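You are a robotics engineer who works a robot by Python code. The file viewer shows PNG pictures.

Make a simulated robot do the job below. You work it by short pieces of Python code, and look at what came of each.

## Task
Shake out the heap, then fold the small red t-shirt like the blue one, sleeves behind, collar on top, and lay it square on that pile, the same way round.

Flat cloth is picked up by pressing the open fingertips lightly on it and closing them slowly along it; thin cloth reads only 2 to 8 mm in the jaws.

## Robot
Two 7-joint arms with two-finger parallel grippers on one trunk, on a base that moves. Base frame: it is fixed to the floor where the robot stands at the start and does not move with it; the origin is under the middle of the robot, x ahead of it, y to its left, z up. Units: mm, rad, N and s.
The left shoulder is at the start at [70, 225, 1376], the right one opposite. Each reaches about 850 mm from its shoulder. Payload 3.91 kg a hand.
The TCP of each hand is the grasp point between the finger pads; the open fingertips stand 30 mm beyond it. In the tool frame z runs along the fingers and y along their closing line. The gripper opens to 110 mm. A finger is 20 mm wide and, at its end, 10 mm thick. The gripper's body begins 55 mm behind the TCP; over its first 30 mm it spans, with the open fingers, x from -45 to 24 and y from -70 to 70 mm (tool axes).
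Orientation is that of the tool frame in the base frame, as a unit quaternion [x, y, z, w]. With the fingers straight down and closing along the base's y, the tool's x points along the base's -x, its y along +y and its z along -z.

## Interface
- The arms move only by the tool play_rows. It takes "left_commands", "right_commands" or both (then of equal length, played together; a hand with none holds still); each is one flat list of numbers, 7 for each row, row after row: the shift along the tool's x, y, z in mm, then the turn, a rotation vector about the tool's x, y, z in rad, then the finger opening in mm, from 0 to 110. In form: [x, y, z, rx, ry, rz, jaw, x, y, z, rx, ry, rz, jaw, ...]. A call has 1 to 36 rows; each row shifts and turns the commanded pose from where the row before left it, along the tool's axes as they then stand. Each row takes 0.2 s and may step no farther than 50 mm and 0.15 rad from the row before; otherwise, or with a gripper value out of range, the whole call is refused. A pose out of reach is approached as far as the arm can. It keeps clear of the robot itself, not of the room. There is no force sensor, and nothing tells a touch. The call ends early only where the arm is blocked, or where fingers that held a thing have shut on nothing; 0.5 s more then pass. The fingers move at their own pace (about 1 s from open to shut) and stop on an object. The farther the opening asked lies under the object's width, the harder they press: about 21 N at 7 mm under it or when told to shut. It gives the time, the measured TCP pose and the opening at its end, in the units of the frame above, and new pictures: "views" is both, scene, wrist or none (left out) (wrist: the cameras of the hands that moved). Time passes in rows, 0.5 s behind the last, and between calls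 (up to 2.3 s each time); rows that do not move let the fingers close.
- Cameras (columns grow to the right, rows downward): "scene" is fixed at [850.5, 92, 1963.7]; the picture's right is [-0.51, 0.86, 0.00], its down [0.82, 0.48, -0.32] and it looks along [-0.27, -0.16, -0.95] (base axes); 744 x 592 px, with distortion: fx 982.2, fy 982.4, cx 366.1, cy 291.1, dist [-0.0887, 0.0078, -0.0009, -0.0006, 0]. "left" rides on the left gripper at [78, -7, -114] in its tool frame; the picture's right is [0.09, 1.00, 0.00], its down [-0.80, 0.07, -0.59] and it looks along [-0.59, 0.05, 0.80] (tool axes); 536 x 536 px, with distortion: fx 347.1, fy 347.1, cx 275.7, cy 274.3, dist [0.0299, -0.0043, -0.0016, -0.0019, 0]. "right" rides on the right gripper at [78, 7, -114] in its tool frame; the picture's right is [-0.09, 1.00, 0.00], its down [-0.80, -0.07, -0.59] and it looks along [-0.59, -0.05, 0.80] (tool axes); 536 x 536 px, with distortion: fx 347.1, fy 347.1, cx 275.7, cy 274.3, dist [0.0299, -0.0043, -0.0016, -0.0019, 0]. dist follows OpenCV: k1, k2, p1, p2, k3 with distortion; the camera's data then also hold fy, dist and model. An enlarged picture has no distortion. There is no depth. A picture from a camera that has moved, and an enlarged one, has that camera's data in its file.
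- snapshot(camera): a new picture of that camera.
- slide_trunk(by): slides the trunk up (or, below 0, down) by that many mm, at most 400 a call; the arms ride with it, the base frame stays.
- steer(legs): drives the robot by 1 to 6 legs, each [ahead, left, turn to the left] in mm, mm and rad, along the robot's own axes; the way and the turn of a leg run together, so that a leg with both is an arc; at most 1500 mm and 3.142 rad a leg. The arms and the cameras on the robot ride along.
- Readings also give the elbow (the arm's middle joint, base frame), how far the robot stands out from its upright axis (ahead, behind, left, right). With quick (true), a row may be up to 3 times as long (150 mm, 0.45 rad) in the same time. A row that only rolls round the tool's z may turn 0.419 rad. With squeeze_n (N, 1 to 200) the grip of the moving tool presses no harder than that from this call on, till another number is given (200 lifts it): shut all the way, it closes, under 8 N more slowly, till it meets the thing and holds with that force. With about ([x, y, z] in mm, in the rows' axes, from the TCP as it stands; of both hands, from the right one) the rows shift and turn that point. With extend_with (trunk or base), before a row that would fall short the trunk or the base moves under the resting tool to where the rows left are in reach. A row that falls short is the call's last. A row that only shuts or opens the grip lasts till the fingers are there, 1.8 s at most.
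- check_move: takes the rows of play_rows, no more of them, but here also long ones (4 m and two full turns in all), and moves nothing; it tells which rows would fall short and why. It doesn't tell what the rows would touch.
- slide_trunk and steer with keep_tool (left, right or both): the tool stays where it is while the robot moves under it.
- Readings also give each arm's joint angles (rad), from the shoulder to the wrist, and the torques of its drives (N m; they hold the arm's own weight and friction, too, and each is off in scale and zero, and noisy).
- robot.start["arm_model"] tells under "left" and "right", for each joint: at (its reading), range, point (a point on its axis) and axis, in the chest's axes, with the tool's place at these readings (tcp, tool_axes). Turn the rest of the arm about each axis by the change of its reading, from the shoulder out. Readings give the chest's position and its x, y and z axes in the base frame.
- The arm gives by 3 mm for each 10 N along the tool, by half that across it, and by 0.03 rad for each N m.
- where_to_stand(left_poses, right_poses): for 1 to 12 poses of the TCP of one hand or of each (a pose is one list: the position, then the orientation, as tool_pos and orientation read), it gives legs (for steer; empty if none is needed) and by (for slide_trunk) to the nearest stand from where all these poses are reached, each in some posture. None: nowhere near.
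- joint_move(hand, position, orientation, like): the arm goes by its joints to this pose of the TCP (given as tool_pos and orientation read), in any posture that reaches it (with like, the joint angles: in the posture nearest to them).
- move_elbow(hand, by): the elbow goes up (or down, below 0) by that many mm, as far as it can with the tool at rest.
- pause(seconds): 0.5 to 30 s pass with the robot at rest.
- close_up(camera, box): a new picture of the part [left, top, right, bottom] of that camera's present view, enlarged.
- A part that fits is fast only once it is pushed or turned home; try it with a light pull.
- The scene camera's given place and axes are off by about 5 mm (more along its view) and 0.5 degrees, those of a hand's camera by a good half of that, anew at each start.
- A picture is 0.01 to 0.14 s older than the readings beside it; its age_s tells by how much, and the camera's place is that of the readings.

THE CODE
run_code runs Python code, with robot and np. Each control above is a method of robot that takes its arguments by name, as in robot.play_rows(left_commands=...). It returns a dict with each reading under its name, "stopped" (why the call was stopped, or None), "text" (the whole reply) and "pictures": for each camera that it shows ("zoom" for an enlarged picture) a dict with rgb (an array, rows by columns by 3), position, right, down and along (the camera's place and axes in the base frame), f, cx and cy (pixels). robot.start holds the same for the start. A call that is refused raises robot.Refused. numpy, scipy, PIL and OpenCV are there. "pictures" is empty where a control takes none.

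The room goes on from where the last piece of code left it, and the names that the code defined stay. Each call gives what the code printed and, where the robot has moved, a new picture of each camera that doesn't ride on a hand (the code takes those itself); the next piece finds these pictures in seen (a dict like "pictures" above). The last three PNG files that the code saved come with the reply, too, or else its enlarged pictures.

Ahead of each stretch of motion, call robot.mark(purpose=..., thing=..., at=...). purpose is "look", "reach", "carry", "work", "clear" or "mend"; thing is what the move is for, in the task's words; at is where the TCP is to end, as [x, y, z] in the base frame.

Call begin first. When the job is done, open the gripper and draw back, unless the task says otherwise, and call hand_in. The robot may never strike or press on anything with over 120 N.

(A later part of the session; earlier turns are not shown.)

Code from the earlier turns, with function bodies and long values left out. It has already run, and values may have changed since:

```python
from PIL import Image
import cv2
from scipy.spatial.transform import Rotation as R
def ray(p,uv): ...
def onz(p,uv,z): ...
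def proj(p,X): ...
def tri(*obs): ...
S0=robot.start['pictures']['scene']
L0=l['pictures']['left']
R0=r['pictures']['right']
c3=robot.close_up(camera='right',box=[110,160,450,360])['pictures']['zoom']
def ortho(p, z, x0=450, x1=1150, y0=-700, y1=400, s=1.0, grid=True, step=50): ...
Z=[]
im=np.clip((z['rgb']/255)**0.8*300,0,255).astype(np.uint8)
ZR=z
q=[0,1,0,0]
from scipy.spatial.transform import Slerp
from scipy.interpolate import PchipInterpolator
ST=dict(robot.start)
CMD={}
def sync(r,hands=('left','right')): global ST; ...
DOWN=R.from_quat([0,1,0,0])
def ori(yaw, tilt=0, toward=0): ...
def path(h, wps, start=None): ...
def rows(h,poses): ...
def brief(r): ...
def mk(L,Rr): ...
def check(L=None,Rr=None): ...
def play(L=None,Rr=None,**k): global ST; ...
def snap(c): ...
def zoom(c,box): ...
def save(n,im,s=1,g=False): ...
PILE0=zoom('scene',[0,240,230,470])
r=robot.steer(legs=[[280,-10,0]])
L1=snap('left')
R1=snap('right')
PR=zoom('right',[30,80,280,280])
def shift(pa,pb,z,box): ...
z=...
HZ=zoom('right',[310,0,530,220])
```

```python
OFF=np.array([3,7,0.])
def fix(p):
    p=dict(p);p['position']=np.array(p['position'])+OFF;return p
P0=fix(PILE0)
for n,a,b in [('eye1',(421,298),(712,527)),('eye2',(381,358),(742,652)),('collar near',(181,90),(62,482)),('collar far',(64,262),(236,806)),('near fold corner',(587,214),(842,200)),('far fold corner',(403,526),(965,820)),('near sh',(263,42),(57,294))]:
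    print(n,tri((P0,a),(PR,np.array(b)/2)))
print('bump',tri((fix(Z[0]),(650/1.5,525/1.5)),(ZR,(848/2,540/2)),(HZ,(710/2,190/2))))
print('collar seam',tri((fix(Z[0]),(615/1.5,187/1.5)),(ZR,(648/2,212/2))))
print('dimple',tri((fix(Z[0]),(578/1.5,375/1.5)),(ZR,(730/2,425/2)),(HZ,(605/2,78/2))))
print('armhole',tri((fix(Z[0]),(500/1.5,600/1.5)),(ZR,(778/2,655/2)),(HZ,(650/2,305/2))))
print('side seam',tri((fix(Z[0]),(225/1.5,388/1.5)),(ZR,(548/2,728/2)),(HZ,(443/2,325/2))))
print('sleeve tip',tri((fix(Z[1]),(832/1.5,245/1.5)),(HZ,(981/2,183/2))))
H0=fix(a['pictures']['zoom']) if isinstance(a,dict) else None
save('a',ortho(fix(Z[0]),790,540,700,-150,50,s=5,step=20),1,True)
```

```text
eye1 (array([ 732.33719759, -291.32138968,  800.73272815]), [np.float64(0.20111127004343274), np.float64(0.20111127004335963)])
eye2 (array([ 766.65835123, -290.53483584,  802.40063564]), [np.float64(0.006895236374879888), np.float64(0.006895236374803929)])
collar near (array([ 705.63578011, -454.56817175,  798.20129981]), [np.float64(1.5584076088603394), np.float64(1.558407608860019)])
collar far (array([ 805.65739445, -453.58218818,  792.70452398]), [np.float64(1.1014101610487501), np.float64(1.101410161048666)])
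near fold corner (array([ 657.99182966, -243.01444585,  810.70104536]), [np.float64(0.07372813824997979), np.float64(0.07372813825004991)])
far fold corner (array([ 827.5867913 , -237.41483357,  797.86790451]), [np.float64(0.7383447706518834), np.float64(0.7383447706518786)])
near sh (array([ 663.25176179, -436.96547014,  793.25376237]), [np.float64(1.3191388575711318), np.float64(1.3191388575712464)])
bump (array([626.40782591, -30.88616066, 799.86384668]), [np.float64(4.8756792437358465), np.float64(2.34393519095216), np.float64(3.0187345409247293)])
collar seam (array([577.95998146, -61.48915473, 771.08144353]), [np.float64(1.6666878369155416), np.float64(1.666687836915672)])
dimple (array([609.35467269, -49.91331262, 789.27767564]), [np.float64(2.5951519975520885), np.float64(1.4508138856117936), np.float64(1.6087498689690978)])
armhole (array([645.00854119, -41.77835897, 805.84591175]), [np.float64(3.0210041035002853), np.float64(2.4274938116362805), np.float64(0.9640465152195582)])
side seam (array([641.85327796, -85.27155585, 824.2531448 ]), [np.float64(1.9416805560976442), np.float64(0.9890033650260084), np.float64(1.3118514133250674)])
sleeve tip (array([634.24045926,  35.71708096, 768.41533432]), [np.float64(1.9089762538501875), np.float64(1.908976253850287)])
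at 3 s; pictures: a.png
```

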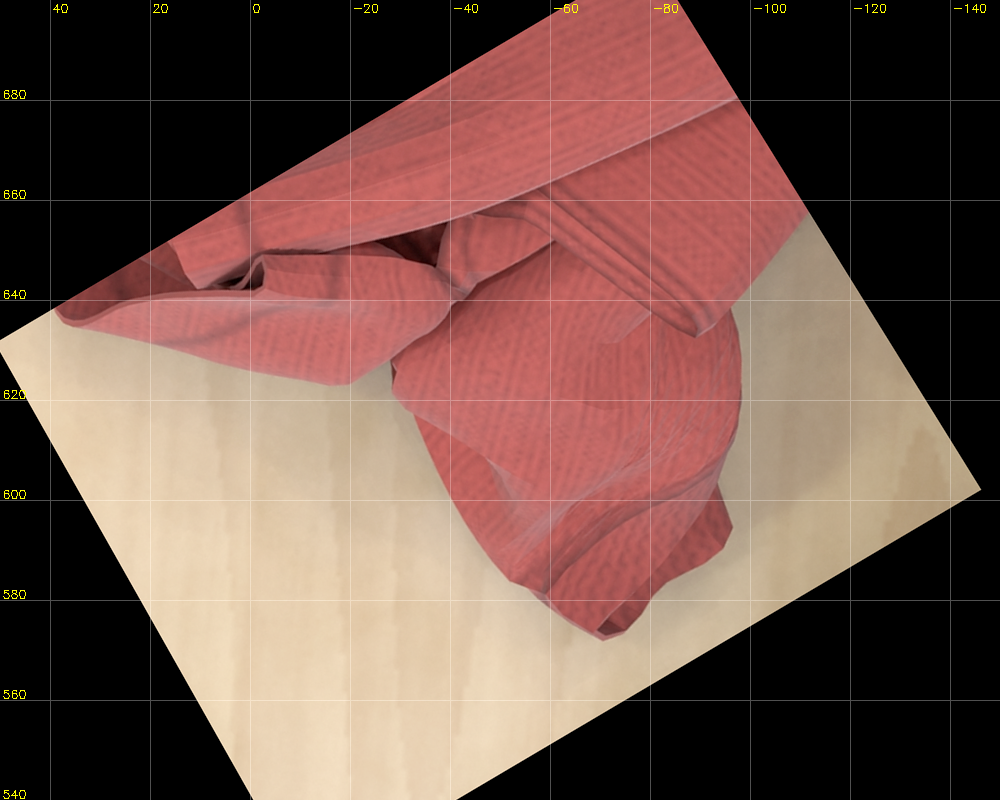

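```python
def seq(pts):
    # pts: (pos,yaw[,tilt,toward]) -> long rows, turns split
    out=[]
    for p in pts: out.append([np.array(p[0],float),ori(*p[1:]),50.])
    return out
print('normal');check(None,seq([([608,-44,900],36),([608,-44,790],36),([620,-60,1100],36),([650,-60,1280],150),([650,-75,1280],270),([950,-75,1230],270),([550,-75,800],270)]))
print('normal neg');check(None,seq([([608,-44,900],36),([608,-44,790],36),([620,-60,1100],36),([650,-75,1280],-90),([950,-75,1230],-90),([550,-75,800],-90)]))
print('flip pos');check(None,seq([([640,-100,980],108),([608,-44,900],216),([608,-44,790],216),([620,-60,1100],216),([650,-75,1280],90),([950,-75,1230],90),([550,-75,800],90)]))
print('flip neg');check(None,seq([([608,-44,900],-144),([608,-44,790],-144)]))
AM=robot.start['arm_model']
def fk(h,q,chest=None):
    m=AM[h];Rm=np.eye(3);t=np.zeros(3);pts=[]
    for i in range(7):
        p=np.array(m['point'][i]);pts.append(Rm@p+t)
        Ri=R.from_rotvec(np.array(m['axis'][i])/np.linalg.norm(m['axis'][i])*(q[i]-m['at'][i])).as_matrix()
        t=Rm@(p-Ri@p)+t;Rm=Rm@Ri
    pos=Rm@np.array(m['tcp'])+t;rot=Rm@np.array(m['tool_axes']).T
    C=np.array(ST['chest axes']).T if chest is None else chest[1];c=np.array(ST['chest position']) if chest is None else chest[0]
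    return C@pos+c,R.from_matrix(C@rot),np.array(pts)@C.T+c
print(fk('right',ST['right_joint angles'])[0],fk('left',ST['left_joint angles'])[0])
from scipy.optimize import least_squares
def ik(h,pos,rot,q0,chest=None,elz=None):
    rg=np.array(AM[h]['range'])
    def f(q):
        p,r_,pts=fk(h,q,chest)
        return np.r_[p-pos,300*(r_*rot.inv()).as_rotvec(),0.5*(q-q0),0 if elz is None else 0.1*(pts[3][2]-elz)]
    s=least_squares(f,np.clip(q0,rg[:,0]+.03,rg[:,1]-.03),bounds=(rg[:,0]+.02,rg[:,1]-.02),max_nfev=60)
    return s.x,np.linalg.norm(s.fun[:6]),fk(h,s.x,chest)[2][3]
for ez in(1100,1200,1300,1400):
    x=ik('right',np.array([608,-44,790]),ori(36),np.array(ST['right_joint angles']),elz=ez);print(np.round(x[0],2),round(x[1],1),np.round(x[2]))
```

```text
normal
right_commands 7 max step 587.3 turn 2.094
right hand would fall short: row 6 (row 6: joint 3 at its end (1 is at the shoulder); short by 38.0 mm and 0.0 rad; another posture of the arm reaches the last pose; with extend_with the robot looks for a place from which the rows are in reach)
normal neg
right_commands 6 max step 587.3 turn 2.199
right hand would fall short: row 4, 5, 6 (row 4: joint 5, 7 at its end (1 is at the shoulder); short by 147.0 mm and 1.763 rad; another posture of the arm reaches the last pose; with extend_with the robot looks for a place from which the rows are in reach)
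flip pos
right_commands 7 max step 587.3 turn 2.199
right hand would fall short: row 6 (row 6: joint 3 at its end (1 is at the shoulder); short by 38.0 mm and 0.0 rad; another posture of the arm reaches the last pose; with extend_with the robot looks for a place from which the rows are in reach)
flip neg
right_commands 2 max step 233.3 turn 2.509
right hand would fall short: row 1, 2 (row 1: joint 5, 7 at its end (1 is at the shoulder); short by 210.0 mm and 2.251 rad; another posture of the arm reaches the last pose; with extend_with the robot looks for a place from which the rows are in reach)
[ 670.22798435 -197.11456978 1064.32122969] [696.92995199 104.46379366 975.19805642]
[ 0.32  0.28 -0.99  1.35 -1.04 -1.08  1.31] 0.0 [ 444. -303. 1101.]
[ 0.95  0.25 -1.91  1.38 -0.96 -0.49  2.01] 0.0 [ 578. -294. 1200.]
[ 1.33 -0.07 -2.55  1.44 -0.6  -0.13  2.51] 0.1 [ 627. -205. 1290.]
[ 1.34 -0.07 -2.55  1.45 -0.6  -0.13  2.51] 1.1 [ 627. -205. 1291.]
at 3 s; pictures: scene
```

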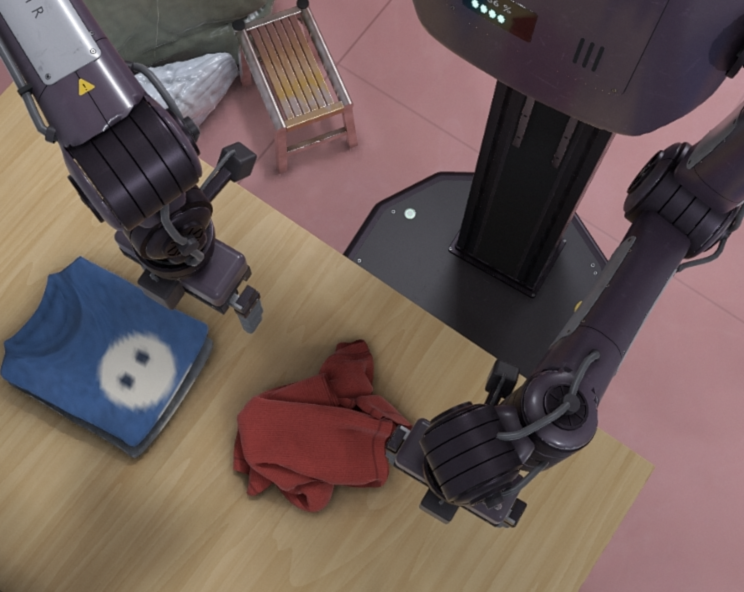

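```python
Rr=path('right',[(13,[645,-130,990],ori(108),80),(26,[608,-44,870],ori(216),50)])
L=path('left',[(13,[680,190,1040],ori(-45,28,-90),90),(26,[650,220,1090],ori(-90,58,-90),70)])
c=check(L,Rr)
if 'short' not in c['text']:
    robot.mark(purpose='reach',thing='shoulder of the red t-shirt',at=[608,-44,790])
    play(L,Rr)
    R2=snap('right');L2=snap('left')
    im=R2['rgb'].copy()
    for P in [(593.5,-24,763),(622.5,-64,795),(608,-44,785)]:
        u=proj(R2,P)[0];cv2.circle(im,(int(u[0]),int(u[1])),3,(0,255,0),-1)
    save('a',np.hstack([L2['rgb'],im]),1.4,True)
```

```text
left_commands 26 max step 10.5 turn 0.072
right_commands 26 max step 13.5 turn 0.145
left hand would fall short: row 1, 2, 3, 4, 5, 6, 7, 8, 9, 10, 11, 12, 13, 14, 15, 16, 17, 18, 19, 20, 21, 22, 23, 24, 25, 26 (row 1: the arm would meet the robot's body; short by 11.0 mm and 0.07 rad; another posture of the arm reaches the last pose; with extend_with the robot looks for a place from which the rows are in reach)
at 3 s; pictures: scene
```

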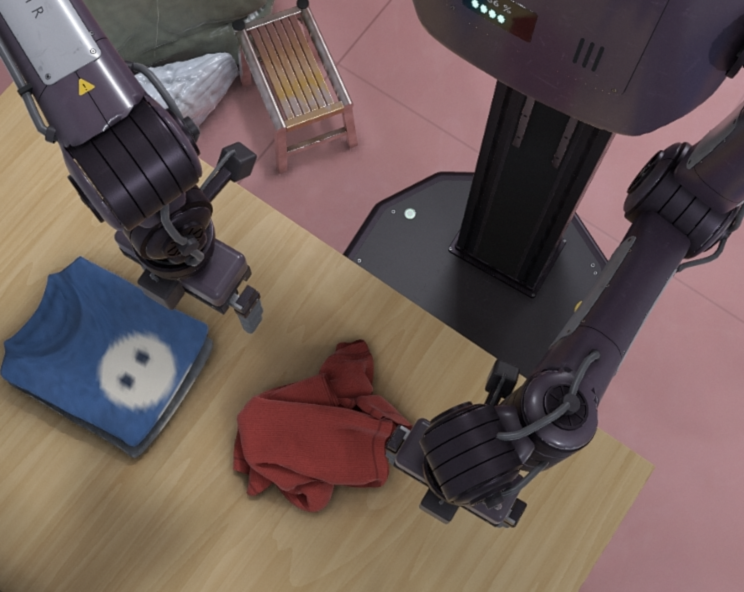

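```python
ql=np.array(ST['left_joint angles'])
for tgt in [([650,220,1090],ori(-90,58,-90)),([650,100,793],ori(-90)),([650,100,1270],ori(-90)),([950,100,1200],ori(-90))]:
  print(tgt[0])
  for ez in(1100,1200,1300,1400):
    x=ik('left',np.array(tgt[0]),tgt[1],np.array([0.6,0.6,1.0,1.8,1.0,-0.8,-0.3]),elz=ez);print(np.round(x[0],2),round(x[1],1),np.round(x[2]))
for tgt in [([700,200,973],ori(0)),([760,200,1000],ori(-30)),([700,104,1020],ori(0))]:
    check([[np.array(tgt[0],float),tgt[1],100]],None)
```

```text
[650, 220, 1090]
[2.01 0.27 2.55 1.87 1.45 0.44 1.47] 5.4 [ 609.  303. 1483.]
[2.01 0.27 2.55 1.87 1.45 0.44 1.48] 5.0 [ 608.  303. 1483.]
[2.01 0.27 2.55 1.87 1.45 0.44 1.48] 4.7 [ 608.  303. 1484.]
[2.02 0.27 2.55 1.87 1.45 0.44 1.48] 4.5 [ 608.  303. 1485.]
[650, 100, 793]
[ 1.23 -0.38  2.55  1.09  0.63  0.14  2.21] 89.3 [ 603.  112. 1265.]
[ 1.23 -0.38  2.55  1.09  0.63  0.14  2.21] 89.3 [ 603.  112. 1266.]
[ 1.23 -0.38  2.55  1.09  0.63  0.14  2.21] 89.3 [ 603.  112. 1267.]
[ 1.23 -0.38  2.55  1.1   0.64  0.14  2.21] 89.3 [ 604.  112. 1267.]
[650, 100, 1270]
[ 2.7  -0.38  2.55  1.89  1.34  0.86  2.21] 134.5 [ 476.  113. 1625.]
[ 2.71 -0.38  2.55  1.89  1.34  0.86  2.2 ] 134.5 [ 475.  113. 1625.]
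[ 2.71 -0.38  2.55  1.9   1.34  0.86  2.2 ] 134.5 [ 474.  113. 1626.]
[ 2.71 -0.38  2.55  1.9   1.33  0.86  2.19] 134.5 [ 474.  113. 1626.]
[950, 100, 1200]
[ 1.8  -0.18  2.55  0.36  1.4   0.94  2.98] 17.3 [ 635.  170. 1429.]
[ 1.81 -0.19  2.55  0.36  1.4   0.94  2.98] 17.1 [ 634.  169. 1430.]
[ 1.81 -0.19  2.55  0.37  1.4   0.94  2.98] 17.0 [ 634.  168. 1431.]
[ 1.82 -0.2   2.55  0.4   1.39  0.93  2.96] 16.9 [ 633.  166. 1435.]
left_commands 1 max step 95.9 turn 0.007
left hand would fall short: row 1 (row 1: the arm would meet the robot's body; short by 96.0 mm and 0.0 rad; another posture of the arm reaches the last pose; with extend_with the robot looks for a place from which the rows are in reach)
left_commands 1 max step 116.4 turn 0.518
left hand would fall short: row 1 (row 1: the arm would meet the robot's body; short by 116.0 mm and 0.506 rad; another posture of the arm reaches the last pose; with extend_with the robot looks for a place from which the rows are in reach)
left_commands 1 max step 47.1 turn 0.007
left hand would fall short: row 1 (row 1: the arm would meet the robot's body; short by 47.0 mm and 0.0 rad; another posture of the arm reaches the last pose; with extend_with the robot looks for a place from which the rows are in reach)
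at 3 s; pictures: scene
```

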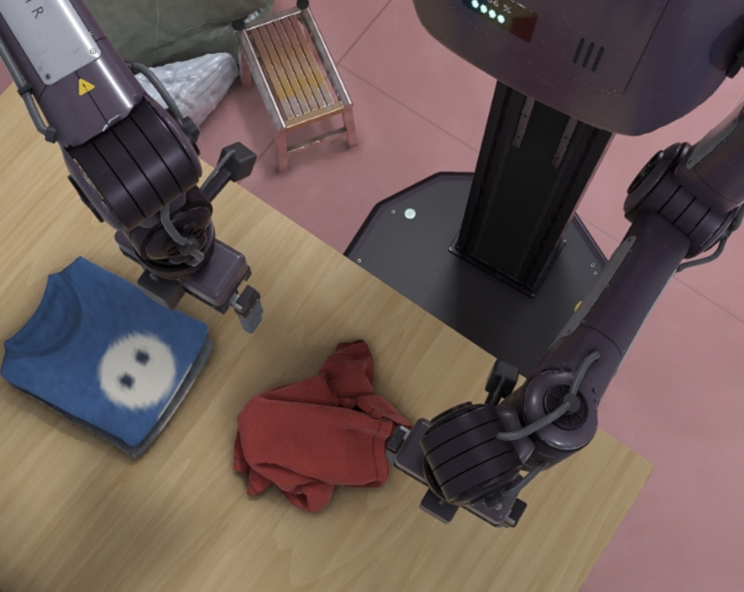

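```python
for tgt in [([650,220,1090],ori(-90,58,-90)),([650,100,793],ori(-90)),([650,100,1270],ori(-90)),([950,100,1200],ori(-90))]:
  print(tgt[0])
  for ez in(1100,1200,1300,1400):
    x=ik('left',np.array(tgt[0]),tgt[1],np.array([0.8,0.7,-1.0,1.8,-1.0,-0.6,0.3]),elz=ez);print(np.round(x[0],2),round(x[1],1),np.round(x[2]))
```

```text
[650, 220, 1090]
[-0.02  1.02  0.03  1.86 -1.45  0.44  0.31] 1.3 [ 360.  470. 1218.]
[-0.02  1.02  0.03  1.85 -1.45  0.45  0.31] 0.2 [ 360.  470. 1219.]
[ 0.02  1.33 -0.26  1.92 -1.05  0.64  0.44] 0.0 [ 365.  504. 1300.]
[ 2.08  1.47 -2.55  1.97 -0.59  0.76  0.63] 0.1 [ 387.  512. 1381.]
[650, 100, 793]
[ 0.22  0.35 -0.7   1.37 -1.06 -1.09  0.1 ] 0.0 [ 422.  306. 1100.]
[ 0.89  0.48 -1.72  1.39 -0.97 -0.5   0.8 ] 0.0 [ 554.  335. 1200.]
[ 1.36  0.17 -2.54  1.46 -0.56 -0.11  1.35] 0.0 [ 631.  252. 1299.]
[ 1.37  0.16 -2.55  1.47 -0.56 -0.11  1.36] 0.9 [ 631.  250. 1301.]
[650, 100, 1270]
[ 2.27  0.63 -1.79  2.11 -1.45  0.58  1.45] 4.9 [ 540.  375. 1535.]
[ 2.27  0.63 -1.8   2.11 -1.45  0.58  1.45] 3.8 [ 540.  374. 1536.]
[ 2.27  0.63 -1.8   2.1  -1.45  0.59  1.45] 2.7 [ 539.  374. 1537.]
[ 2.28  0.62 -1.8   2.1  -1.45  0.59  1.45] 1.5 [ 539.  373. 1539.]
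[950, 100, 1200]
[ 1.78 -0.21 -2.55  0.29 -1.41  1.02  0.5 ] 15.9 [ 630.  141. 1420.]
[ 1.8  -0.19 -2.55  0.34 -1.38  1.02  0.54] 14.8 [ 630.  145. 1427.]
[ 1.83 -0.18 -2.55  0.4  -1.33  1.02  0.59] 13.8 [ 630.  150. 1434.]
[ 1.85 -0.16 -2.55  0.46 -1.29  1.02  0.65] 13.3 [ 629.  155. 1442.]
at 3 s; pictures: none, as the robot has not moved
```

```python
robot.mark(purpose='reach',thing='second shoulder of the red t-shirt',at=[650,220,1090])
r=robot.joint_move(hand='left',position=[650,220,1090],orientation=[float(v) for v in ori(-90,58,-90).as_quat()],like=[0.02,1.33,-0.26,1.92,-1.05,0.64,0.44])
sync(r);brief(r)
Rr=path('right',[(13,[645,-130,990],ori(108),80),(26,[608,-44,870],ori(216),50)])
c=check(None,Rr)
if 'short' not in c['text']:
    robot.mark(purpose='reach',thing='shoulder of the red t-shirt',at=[608,-44,790])
    play(None,Rr)
    R2=snap('right');L2=snap('left')
    im=R2['rgb'].copy()
    for P in [(593.5,-24,763),(622.5,-64,795),(608,-44,785)]:
        u=proj(R2,P)[0];cv2.circle(im,(int(u[0]),int(u[1])),3,(0,255,0),-1)
    save('a',np.hstack([L2['rgb'],im]),1.4,True)
```

```text
t 7.0 stopped None base [276.5, -12.2, -0.006] chest z 1374.4
left [650.4, 220.1, 1089.6] err [0. 0. 0.] rot err 0.000 open 109.9 elbow [362.0, 507.0, 1308.0] q [-0.056, 1.363, -0.202, 1.95, -1.002, 0.654, 0.457]
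right [676.1, -196.6, 1061.7] err [0. 0. 0.] rot err 0.000 open 109.9 elbow [555.0, -448.0, 1398.0] q [1.71, 0.845, -1.906, 2.059, -1.323, -0.026, 2.768]
right_commands 26 max step 13.5 turn 0.145
every row is in reach
t 13.8 stopped None base [276.5, -12.2, -0.006] chest z 1375.9
left [650.0, 219.7, 1089.8] err [-0.4 -0.4  0.2] rot err 0.002 open 109.9 elbow [362.0, 507.0, 1308.0] q [-0.054, 1.36, -0.206, 1.951, -1.0, 0.649, 0.457]
right [607.0, -45.1, 870.8] err [-1.  -1.1  0.8] rot err 0.007 open 48.8 elbow [635.0, -273.0, 1311.0] q [1.393, 0.175, -2.238, 1.714, -0.894, -0.272, -0.696]
at 14 s; pictures: scene, a.png
```

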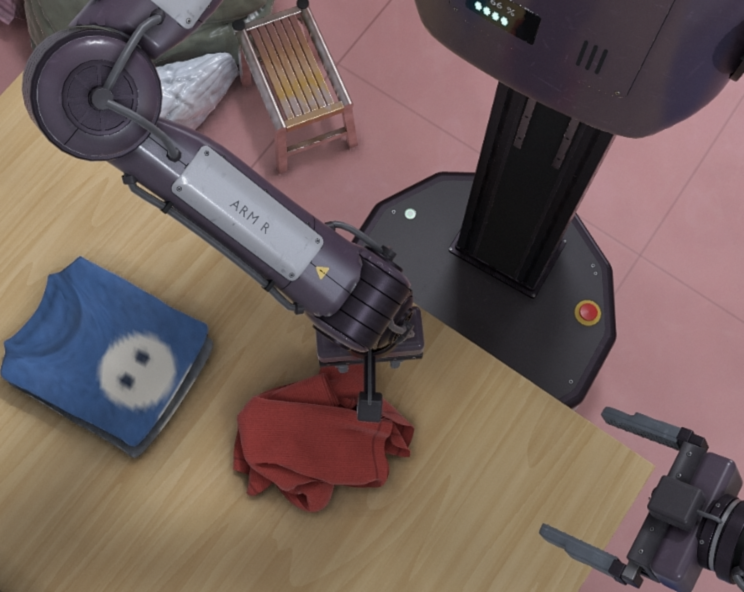

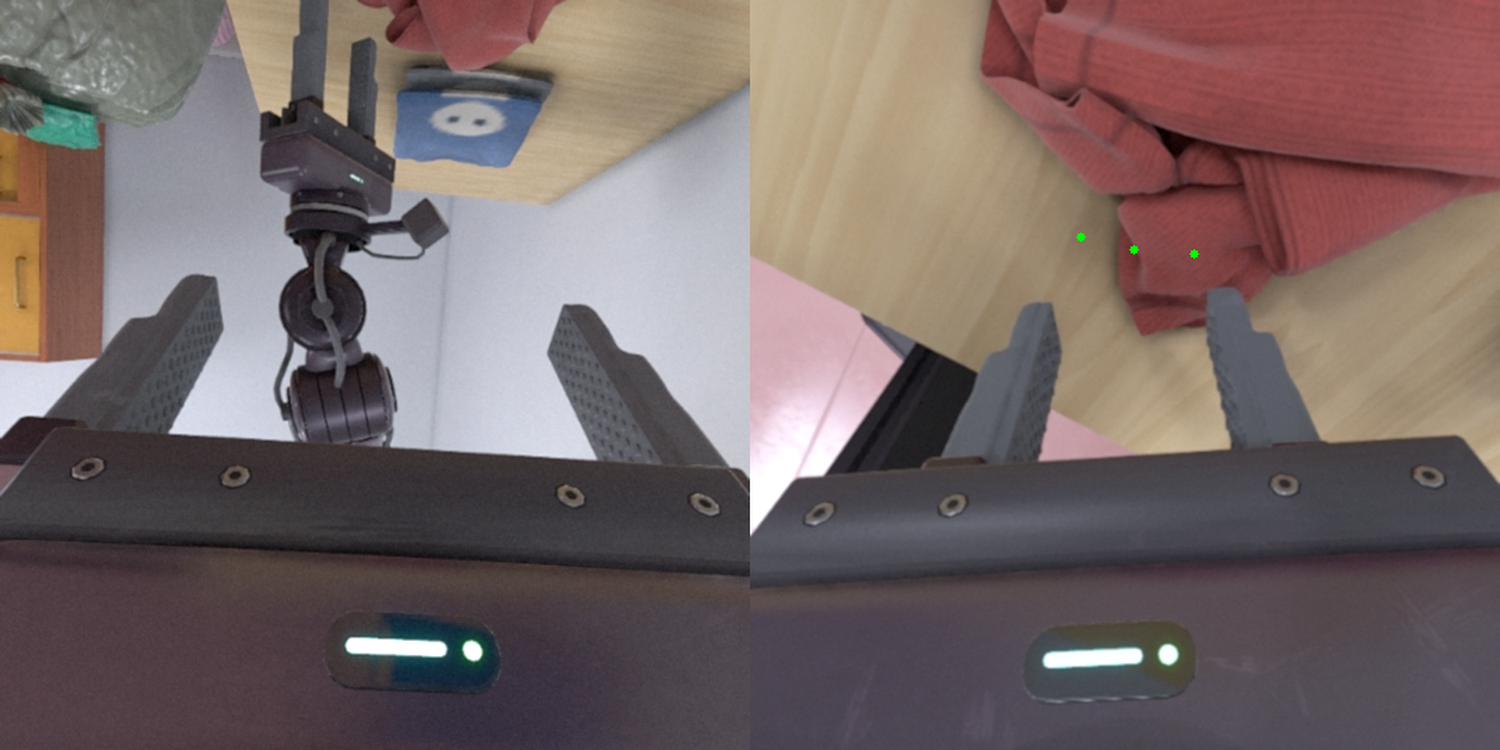

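```python
print(ST['right_joint torques'])
r=play(None,path('right',[(3,[609,-44,805],None,None),(6,[609,-44,791],None,None)]))
print(r['right_joint torques'])
R3=snap('right');L3=zoom('left',[180,0,330,150]);save('a',np.hstack([L3['rgb'],R3['rgb']]),1.4,True)
```

```text
[13.32, -1.04, 6.05, 2.44, 0.18, 0.01, -0.06]
t 15.3 stopped None base [276.4, -12.2, -0.006] chest z 1375.3
left [648.9, 219.9, 1089.9] err [-1.5 -0.2  0.3] rot err 0.002 open 109.9 elbow [363.0, 506.0, 1307.0] q [-0.049, 1.358, -0.209, 1.95, -1.004, 0.649, 0.457]
right [608.4, -43.9, 797.0] err [-0.6  0.1  6. ] rot err 0.016 open 48.8 elbow [613.0, -267.0, 1245.0] q [1.159, 0.155, -2.203, 1.456, -0.838, -0.347, -0.892]
[8.6, -2.34, 3.32, 0.28, 0.72, 0.16, 0.01]
at 15 s; pictures: scene, a.png
```

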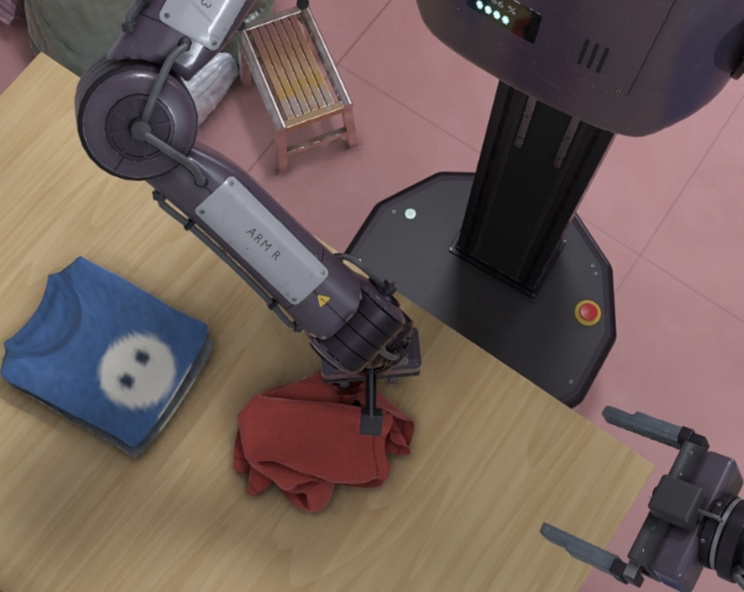

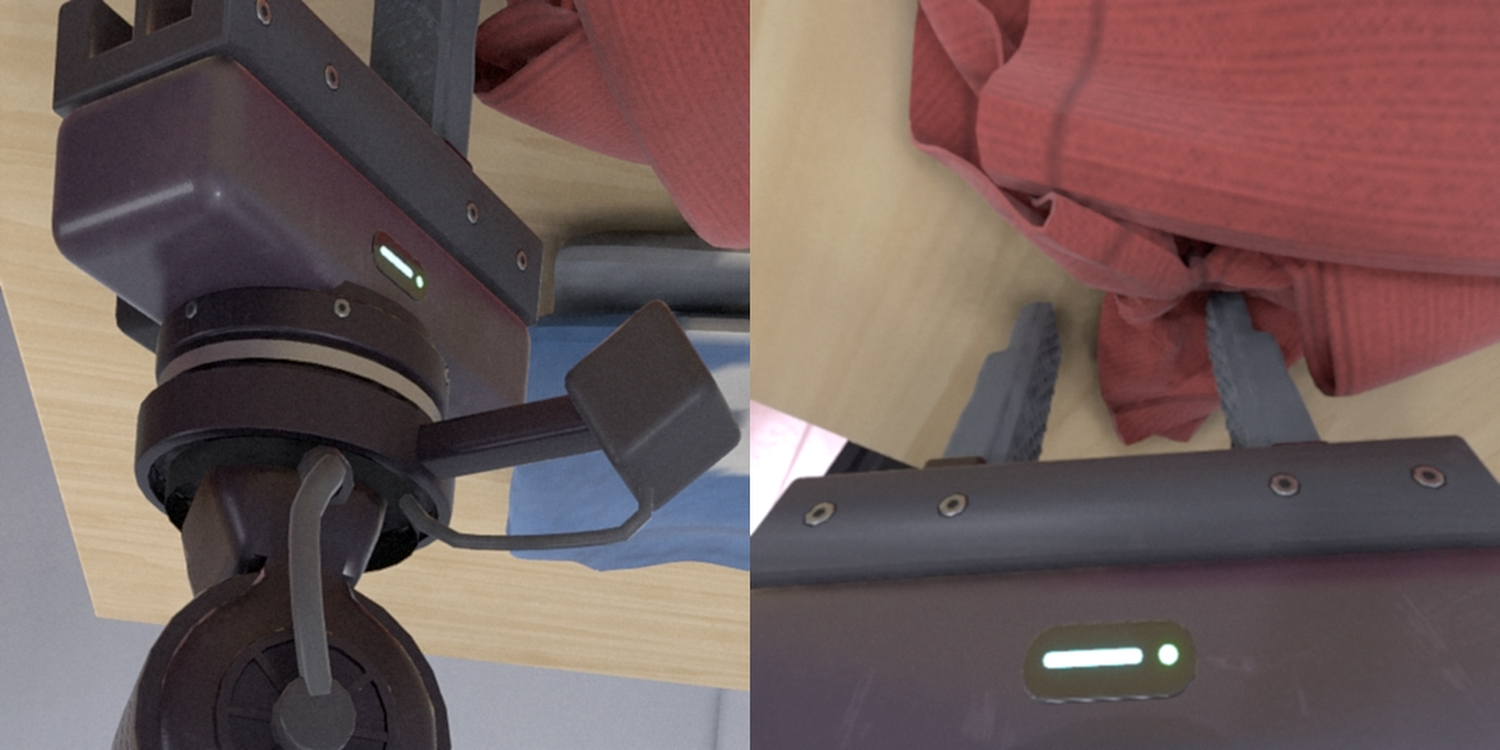

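```python
r=play(None,path('right',[(1,[609,-44,794],None,46),(8,None,None,0),(10,None,None,0)]))
print(r['right_joint torques'])
R3=snap('right');save('a',R3,1.6,True)
```

```text
t 23.1 stopped None base [276.5, -12.2, -0.006] chest z 1375.2
left [649.6, 219.7, 1090.0] err [-0.8 -0.4  0.4] rot err 0.002 open 109.9 elbow [362.0, 507.0, 1308.0] q [-0.052, 1.361, -0.206, 1.951, -1.002, 0.651, 0.459]
right [609.4, -44.6, 797.7] err [ 0.4 -0.6  3.7] rot err 0.013 open 7.8 elbow [613.0, -268.0, 1246.0] q [1.162, 0.157, -2.201, 1.459, -0.84, -0.346, -0.895]
[9.55, -2.43, 4.15, 1.88, 0.6, 0.41, -0.03]
at 24 s; pictures: scene, a.png
```

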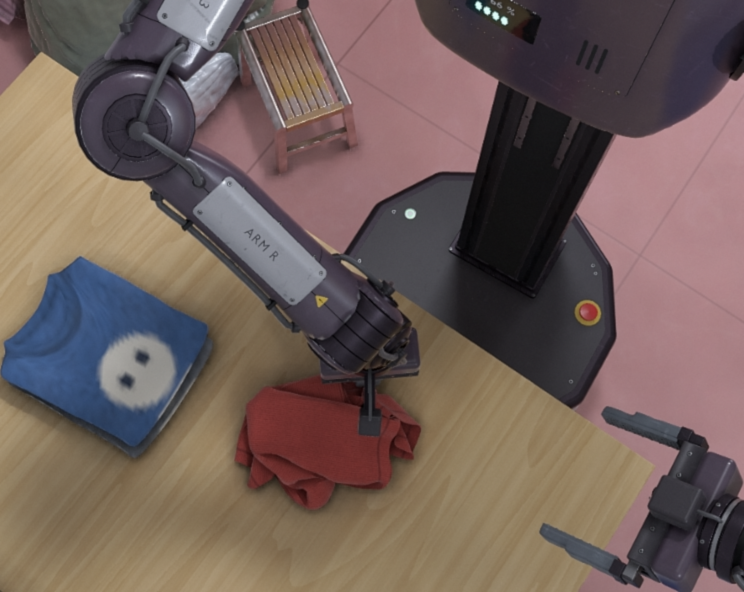

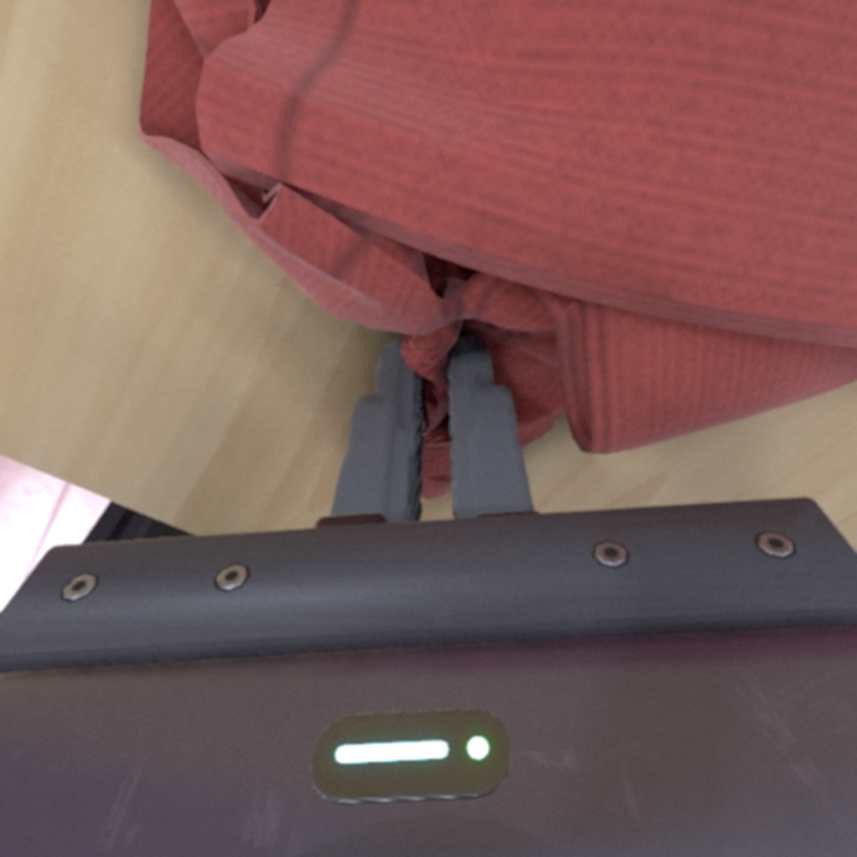

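```python
Rr=path('right',[(4,[612,-44,870],ori(212),0),(21,[660,-50,1290],ori(90),0)])
c=check(None,Rr)
if 'short' not in c['text']:
    robot.mark(purpose='work',thing='shake out the red t-shirt',at=[660,-50,1290])
    play(None,Rr)
    R3=snap('right');L3=snap('left');save('a',np.hstack([L3['rgb'][::-1,::-1],R3['rgb']]),1.4,True)
```

```text
right_commands 21 max step 29.3 turn 0.125
every row is in reach
t 32.4 stopped None base [276.5, -12.2, -0.006] chest z 1375.7
left [649.9, 219.8, 1089.8] err [-0.5 -0.3  0.2] rot err 0.002 open 109.9 elbow [362.0, 507.0, 1309.0] q [-0.052, 1.361, -0.209, 1.951, -0.998, 0.651, 0.457]
right [657.6, -50.8, 1290.5] err [-2.4 -0.8  0.5] rot err 0.004 open 5.2 elbow [530.0, -326.0, 1594.0] q [2.456, 0.365, -1.913, 1.986, -1.225, 0.742, 1.607]
at 34 s; pictures: scene, a.png
```

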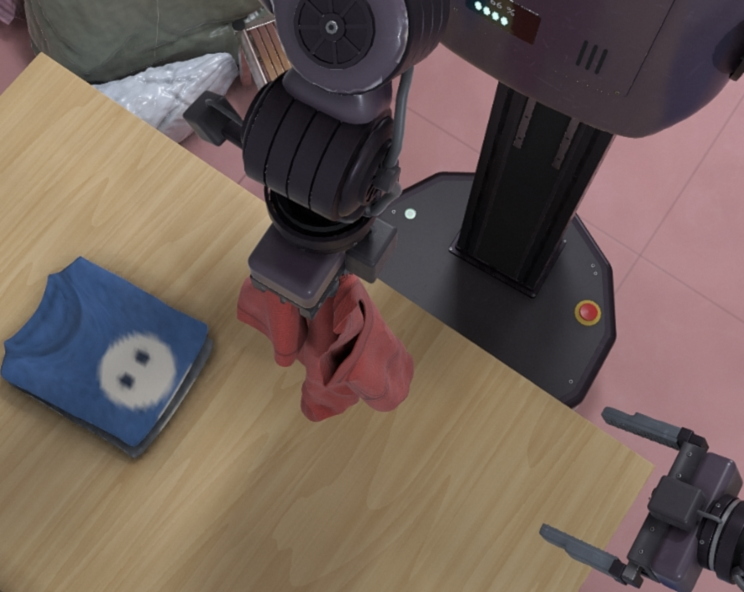

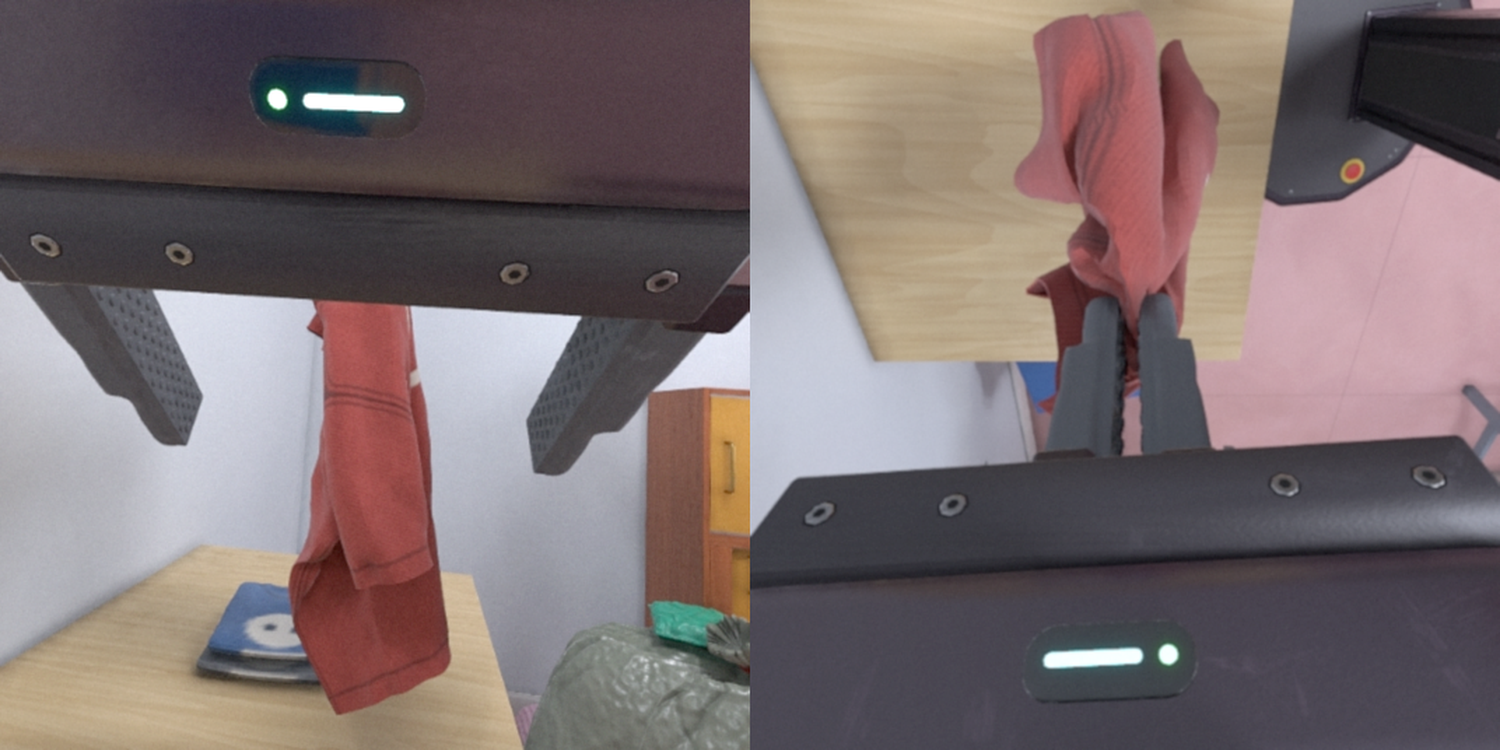

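```python
ZL=zoom('left',[180,90,410,320]);ZS=fix(zoom('scene',[270,270,430,430]));ZL2=zoom('left',[100,0,420,320])
save('a',ZL['rgb'][::-1,::-1],1.8,True);save('b',ZS,1.5,True);
print(ZL['position'],ZL['rgb'].shape,ZS['rgb'].shape)
print('far corners',onz(R3,[((873-750)/1.4,360/1.4),((1241-750)/1.4,360/1.4),(2,70/1.4)],764),'wall foot',onz(R3,[((1030-750)/1.4,440/1.4),((1018-750)/1.4,380/1.4)],0))
```

```text
[ 642.3  357.7 1082.6] (536, 536, 3) (590, 744, 3)
far corners [[1102.74332811  261.18833326  764.        ]
 [ 525.8840685   310.21598839  764.        ]
 [1073.10059292 -116.64628416  764.        ]] wall foot [[1188.90049747 1143.83166758    0.        ]
 [1167.75269099  852.89927735    0.        ]]
at 34 s; pictures: a.png, b.png
```

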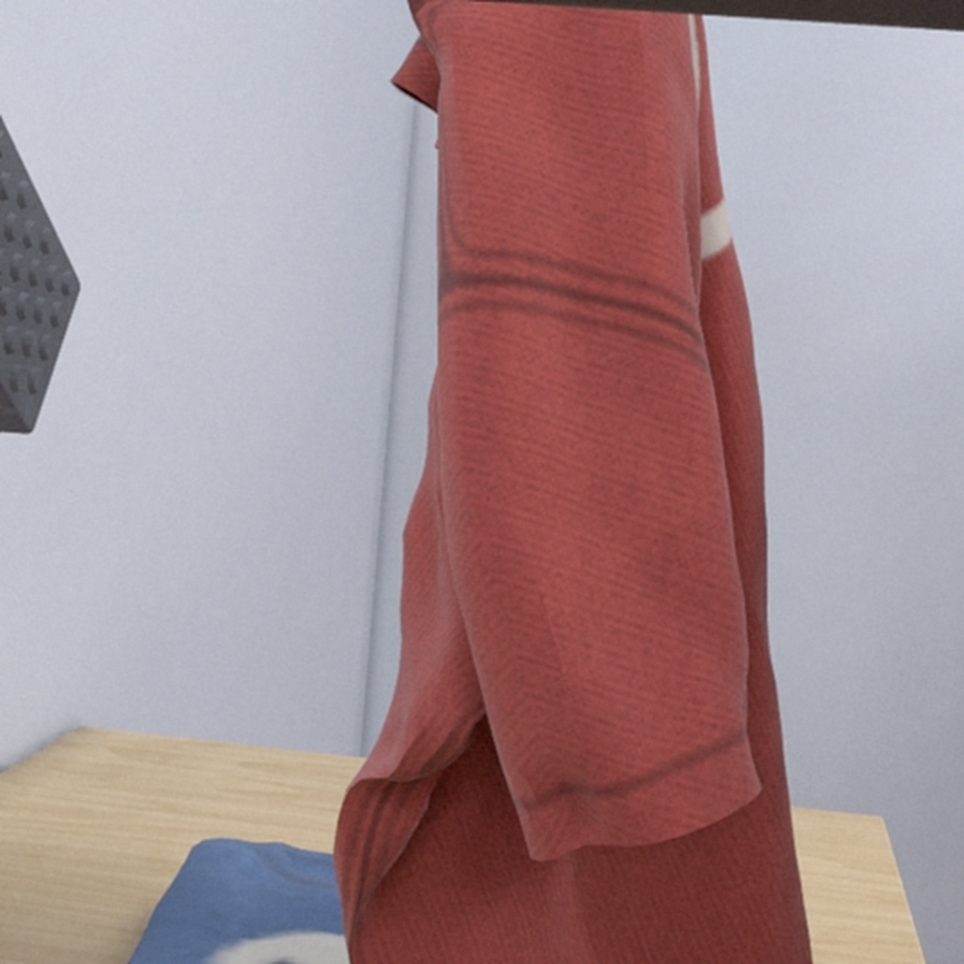

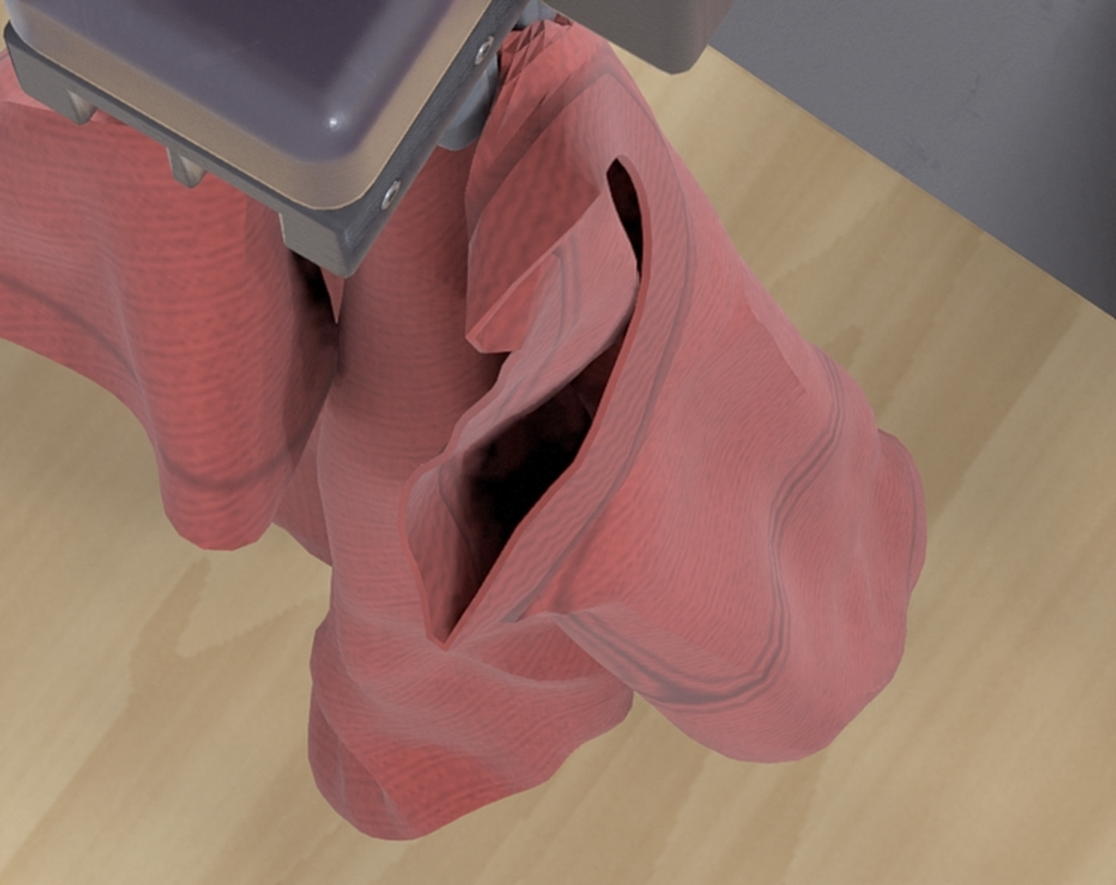

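```python
def unrot(u,v,s,n=536): return (n-1-u/s,n-1-v/s)
J=tri((ZS,(695/1.5,700/1.5)),(ZL,unrot(447,290,1.8)));print('junction',J)
print('collar tip',tri((ZS,(445/1.5,645/1.5)),(R3,((1040-750)/1.4,410/1.4))))
print('collar back',tri((ZS,(480/1.5,345/1.5)),(R3,((1028-750)/1.4,290/1.4))))
# armhole seam: intersect both curves
sc=[(695,700),(740,695),(775,665),(780,600),(775,530),(800,470),(835,420),(825,360)]
lc=np.array([(447,290),(480,283),(520,283),(560,290),(600,298),(650,312),(690,332),(703,345)],float)
t=np.linspace(0,7,200);lcd=np.stack([np.interp(t,range(8),lc[:,0]),np.interp(t,range(8),lc[:,1])],1)
for s_ in sc:
    best=min((tri((ZS,np.array(s_)/1.5),(ZL,unrot(*u,1.8))) for u in lcd),key=lambda x:x[1][0]);print(s_,np.round(best[0]),round(best[1][0],1))
for z in (1120,1140,1160,1180): print(z,onz(ZS,[(560/1.5,615/1.5),(620/1.5,660/1.5),(445/1.5,645/1.5)],z).round())
for n,u in [('cuff top',(535,860)),('cuff',(760,790))]:
    v=ray(ZL,unrot(*u,1.8))[0];o=ZL['position'];print(n,o+v*(30-o[1])/v[1])
for u in [(338,712),(450,665),(292,575)]:
    v=ray(L3,unrot(*u,1.4))[0];o=L3['position'];print('low',o+v*(-50-o[1])/v[1])
```

```text
junction (array([ 685.48998638,    8.43169369, 1085.85168313]), [np.float64(1.0759697572481408), np.float64(1.0759697572482616)])
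collar tip (array([ 714.55927482,   -3.73948434, 1239.80509097]), [np.float64(11.487320653483843), np.float64(11.487320653483687)])
collar back (array([ 692.35745934,  -37.94645426, 1222.96596313]), [np.float64(13.05623262476471), np.float64(13.056232624764705)])
(695, 700) [ 684.    8. 1086.] 0.1
(740, 695) [ 680.   14. 1087.] 0.0
(775, 665) [ 673.   17. 1088.] 0.0
(780, 600) [ 663.   12. 1088.] 0.0
(775, 530) [ 653.    5. 1087.] 0.1
(800, 470) [ 642.    3. 1085.] 0.0
(835, 420) [ 630.    4. 1081.] 0.0
(825, 360) [ 623.   -3. 1077.] 1.6
1120 [[ 690.  -14. 1120.]
 [ 691.   -2. 1120.]
 [ 704.  -27. 1120.]]
1140 [[ 6.94e+02 -1.10e+01  1.14e+03]
 [ 6.95e+02  1.00e+00  1.14e+03]
 [ 7.07e+02 -2.40e+01  1.14e+03]]
1160 [[ 698.   -8. 1160.]
 [ 699.    3. 1160.]
 [ 711.  -21. 1160.]]
1180 [[ 702.   -6. 1180.]
 [ 703.    5. 1180.]
 [ 714.  -18. 1180.]]
cuff top [654.58741438  30.         963.6840912 ]
cuff [607.07557058  30.         982.7608149 ]
low [663.27685825 -50.         841.77341763]
low [578.23352531 -50.         885.08142115]
low [708.78063405 -50.         940.61758991]
at 34 s; pictures: none, as the robot has not moved
```

```python
G2=np.array([689,4,1110.]);o2=ori(-145,72,-145);d2=o2.apply([0,0,1]);print(d2)
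L=path('left',[(7,[735,160,1120],ori(-118,66,-118),90),(13,G2-d2*85,o2,75)])
c=check(L+[[G2,o2,75],[np.array([690,80,1230]),ori(-110,30,-110),0],[np.array([660,140,1290]),ori(-90),0]],None)
if 'short' not in c['text']:
    robot.mark(purpose='reach',thing='second shoulder of the red t-shirt',at=[689,4,1110])
    play(L,None)
    L4=snap('left');im=L4['rgb'].copy()
    for P in [J[0],G2]:
        u=proj(L4,P)[0];cv2.circle(im,(int(u[0]),int(u[1])),2,(0,255,0),-1)
    save('a',im[::-1,::-1],1.8,True)
    ZS2=fix(zoom('scene',[270,300,470,460]));save('b',ZS2,1.3,True)
```

```text
[-0.77905989 -0.54550361 -0.30901699]
left_commands 16 max step 142.0 turn 0.945
every row is in reach
t 37.2 stopped None base [276.5, -12.2, -0.006] chest z 1375.0
left [754.4, 47.9, 1136.4] err [-0.8 -2.5  0.1] rot err 0.007 open 75.1 elbow [643.0, 251.0, 1402.0] q [1.71, 0.169, -2.424, 0.977, -0.819, 1.805, 0.075]
right [657.6, -53.3, 1290.3] err [-2.4 -3.3  0.3] rot err 0.004 open 5.2 elbow [529.0, -326.0, 1594.0] q [2.459, 0.365, -1.908, 1.991, -1.227, 0.744, 1.613]
at 38 s; pictures: scene, a.png, b.png
```

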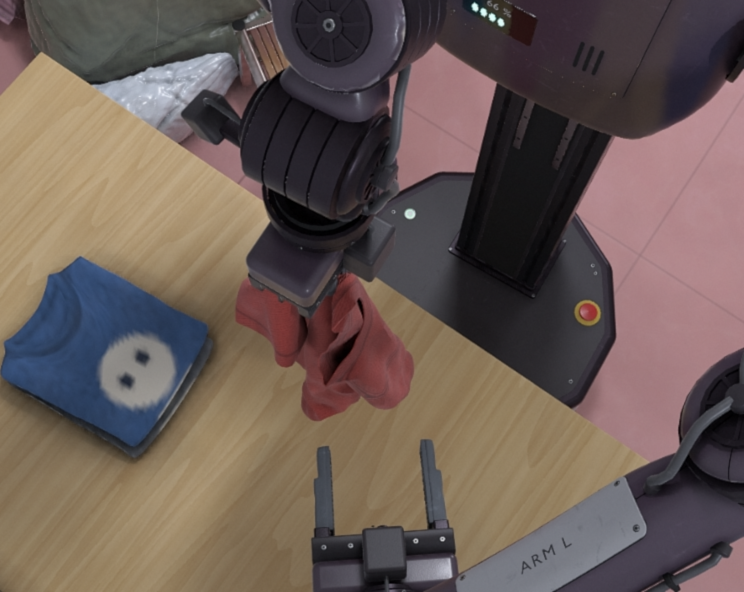

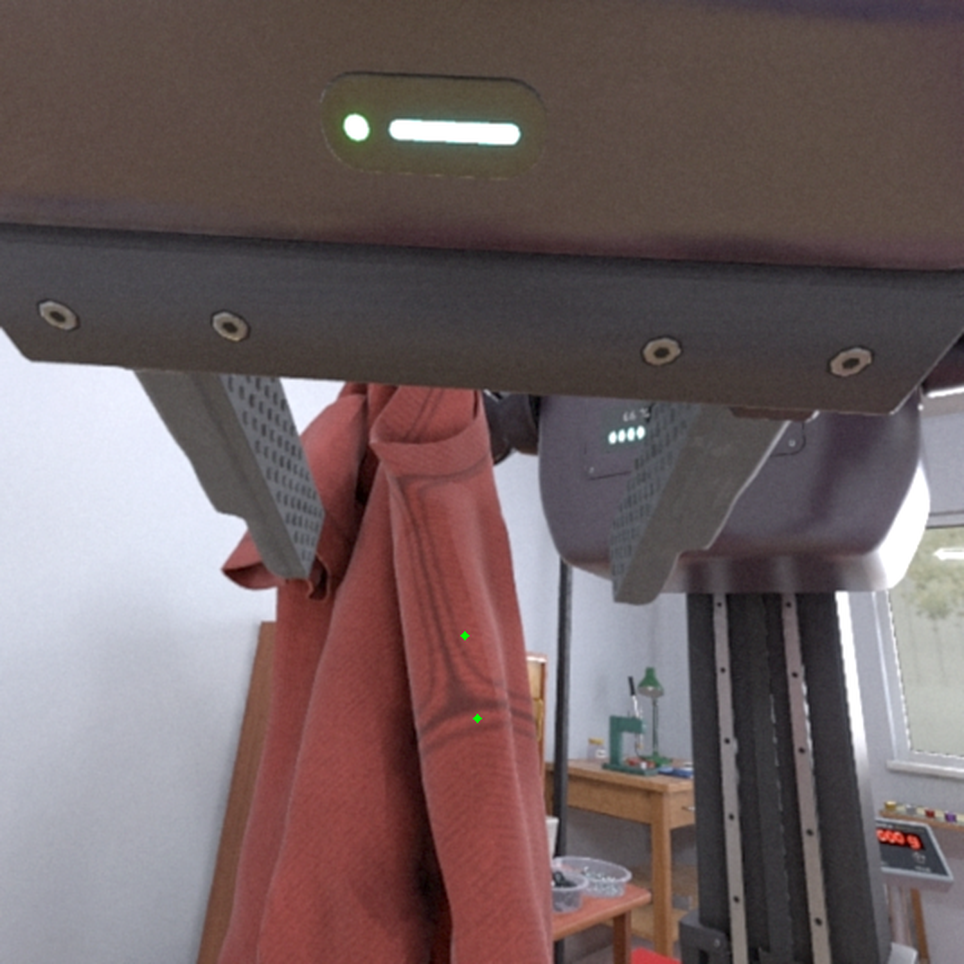

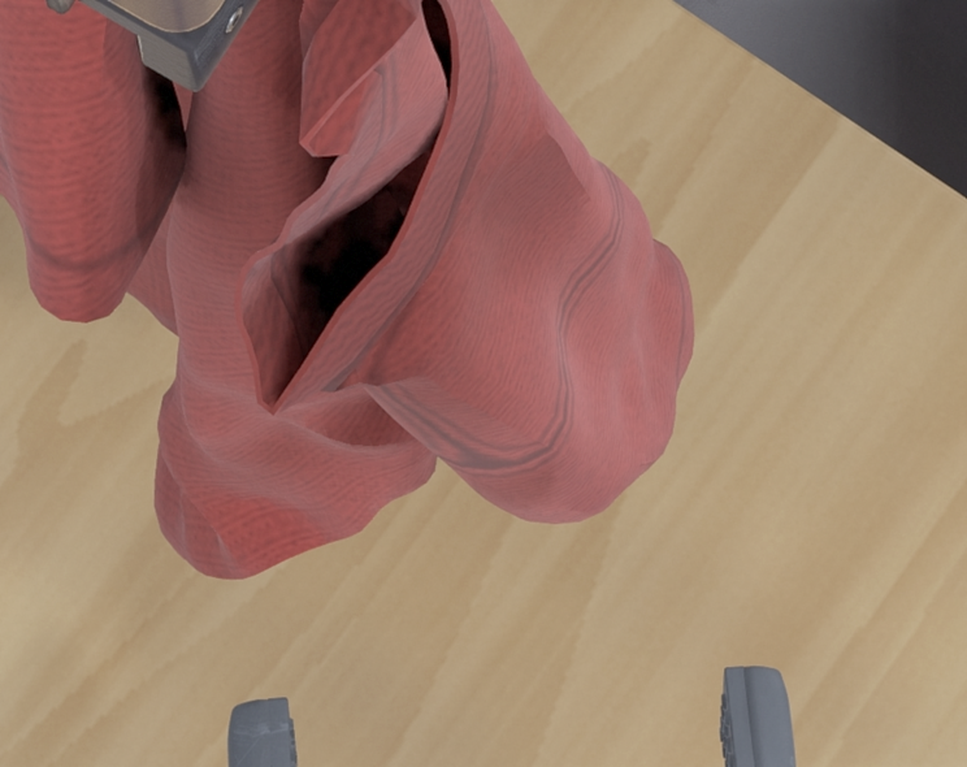

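```python
J=tri((ZS2,(485/1.3,465/1.3)),(L4,unrot(460,700,1.8)));print(J)
C=tri((ZS2,(335/1.3,388/1.3)),(L4,unrot(405,490,1.8)));print(C)
print(tri((ZS2,(273/1.3,412/1.3)),(L4,unrot(372,445,1.8))))
best=min((tri((ZS2,np.array([365+t*120,385+t*80])/1.3),(L4,unrot(437,610,1.8))) for t in np.linspace(0,1,30)),key=lambda x:x[1][0]);print(best)
print('len',np.linalg.norm(J[0]-C[0]))
```

```text
(array([ 688.24969909,    4.93943636, 1090.32525862]), [np.float64(0.8337888046310996), np.float64(0.8337888046311129)])
(array([ 702.36607434,  -17.14553413, 1157.86868376]), [np.float64(0.368070169627611), np.float64(0.3680701696274356)])
(array([ 714.62775909,  -22.80259623, 1171.37606564]), [np.float64(1.231723537500645), np.float64(1.2317235375008067)])
(array([ 691.96358572,   -6.14199755, 1117.58872693]), [np.float64(0.05129494268141592), np.float64(0.05129494268155245)])
len 72.4508954516611
at 38 s; pictures: none, as the robot has not moved
```

```python
G2=np.array([696,0,1118.])
play(path('left',[(5,G2,o2,58)]),None)
L5=snap('left');save('a',L5['rgb'][::-1,::-1],1.8,True)
ZS3=fix(zoom('scene',[270,300,470,460]));save('b',ZS3,1.3,True)
```

```text
t 39.7 stopped None base [276.5, -12.2, -0.006] chest z 1375.3
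left [695.6, -1.6, 1118.3] err [-0.4 -1.6  0.3] rot err 0.008 open 58.1 elbow [638.0, 282.0, 1380.0] q [1.621, 0.288, -2.117, 1.22, -0.942, 1.466, 0.143]
right [657.6, -52.2, 1290.6] err [-2.4 -2.2  0.6] rot err 0.003 open 5.2 elbow [530.0, -326.0, 1594.0] q [2.457, 0.365, -1.908, 1.99, -1.225, 0.744, 1.613]
at 40 s; pictures: scene, a.png, b.png
```

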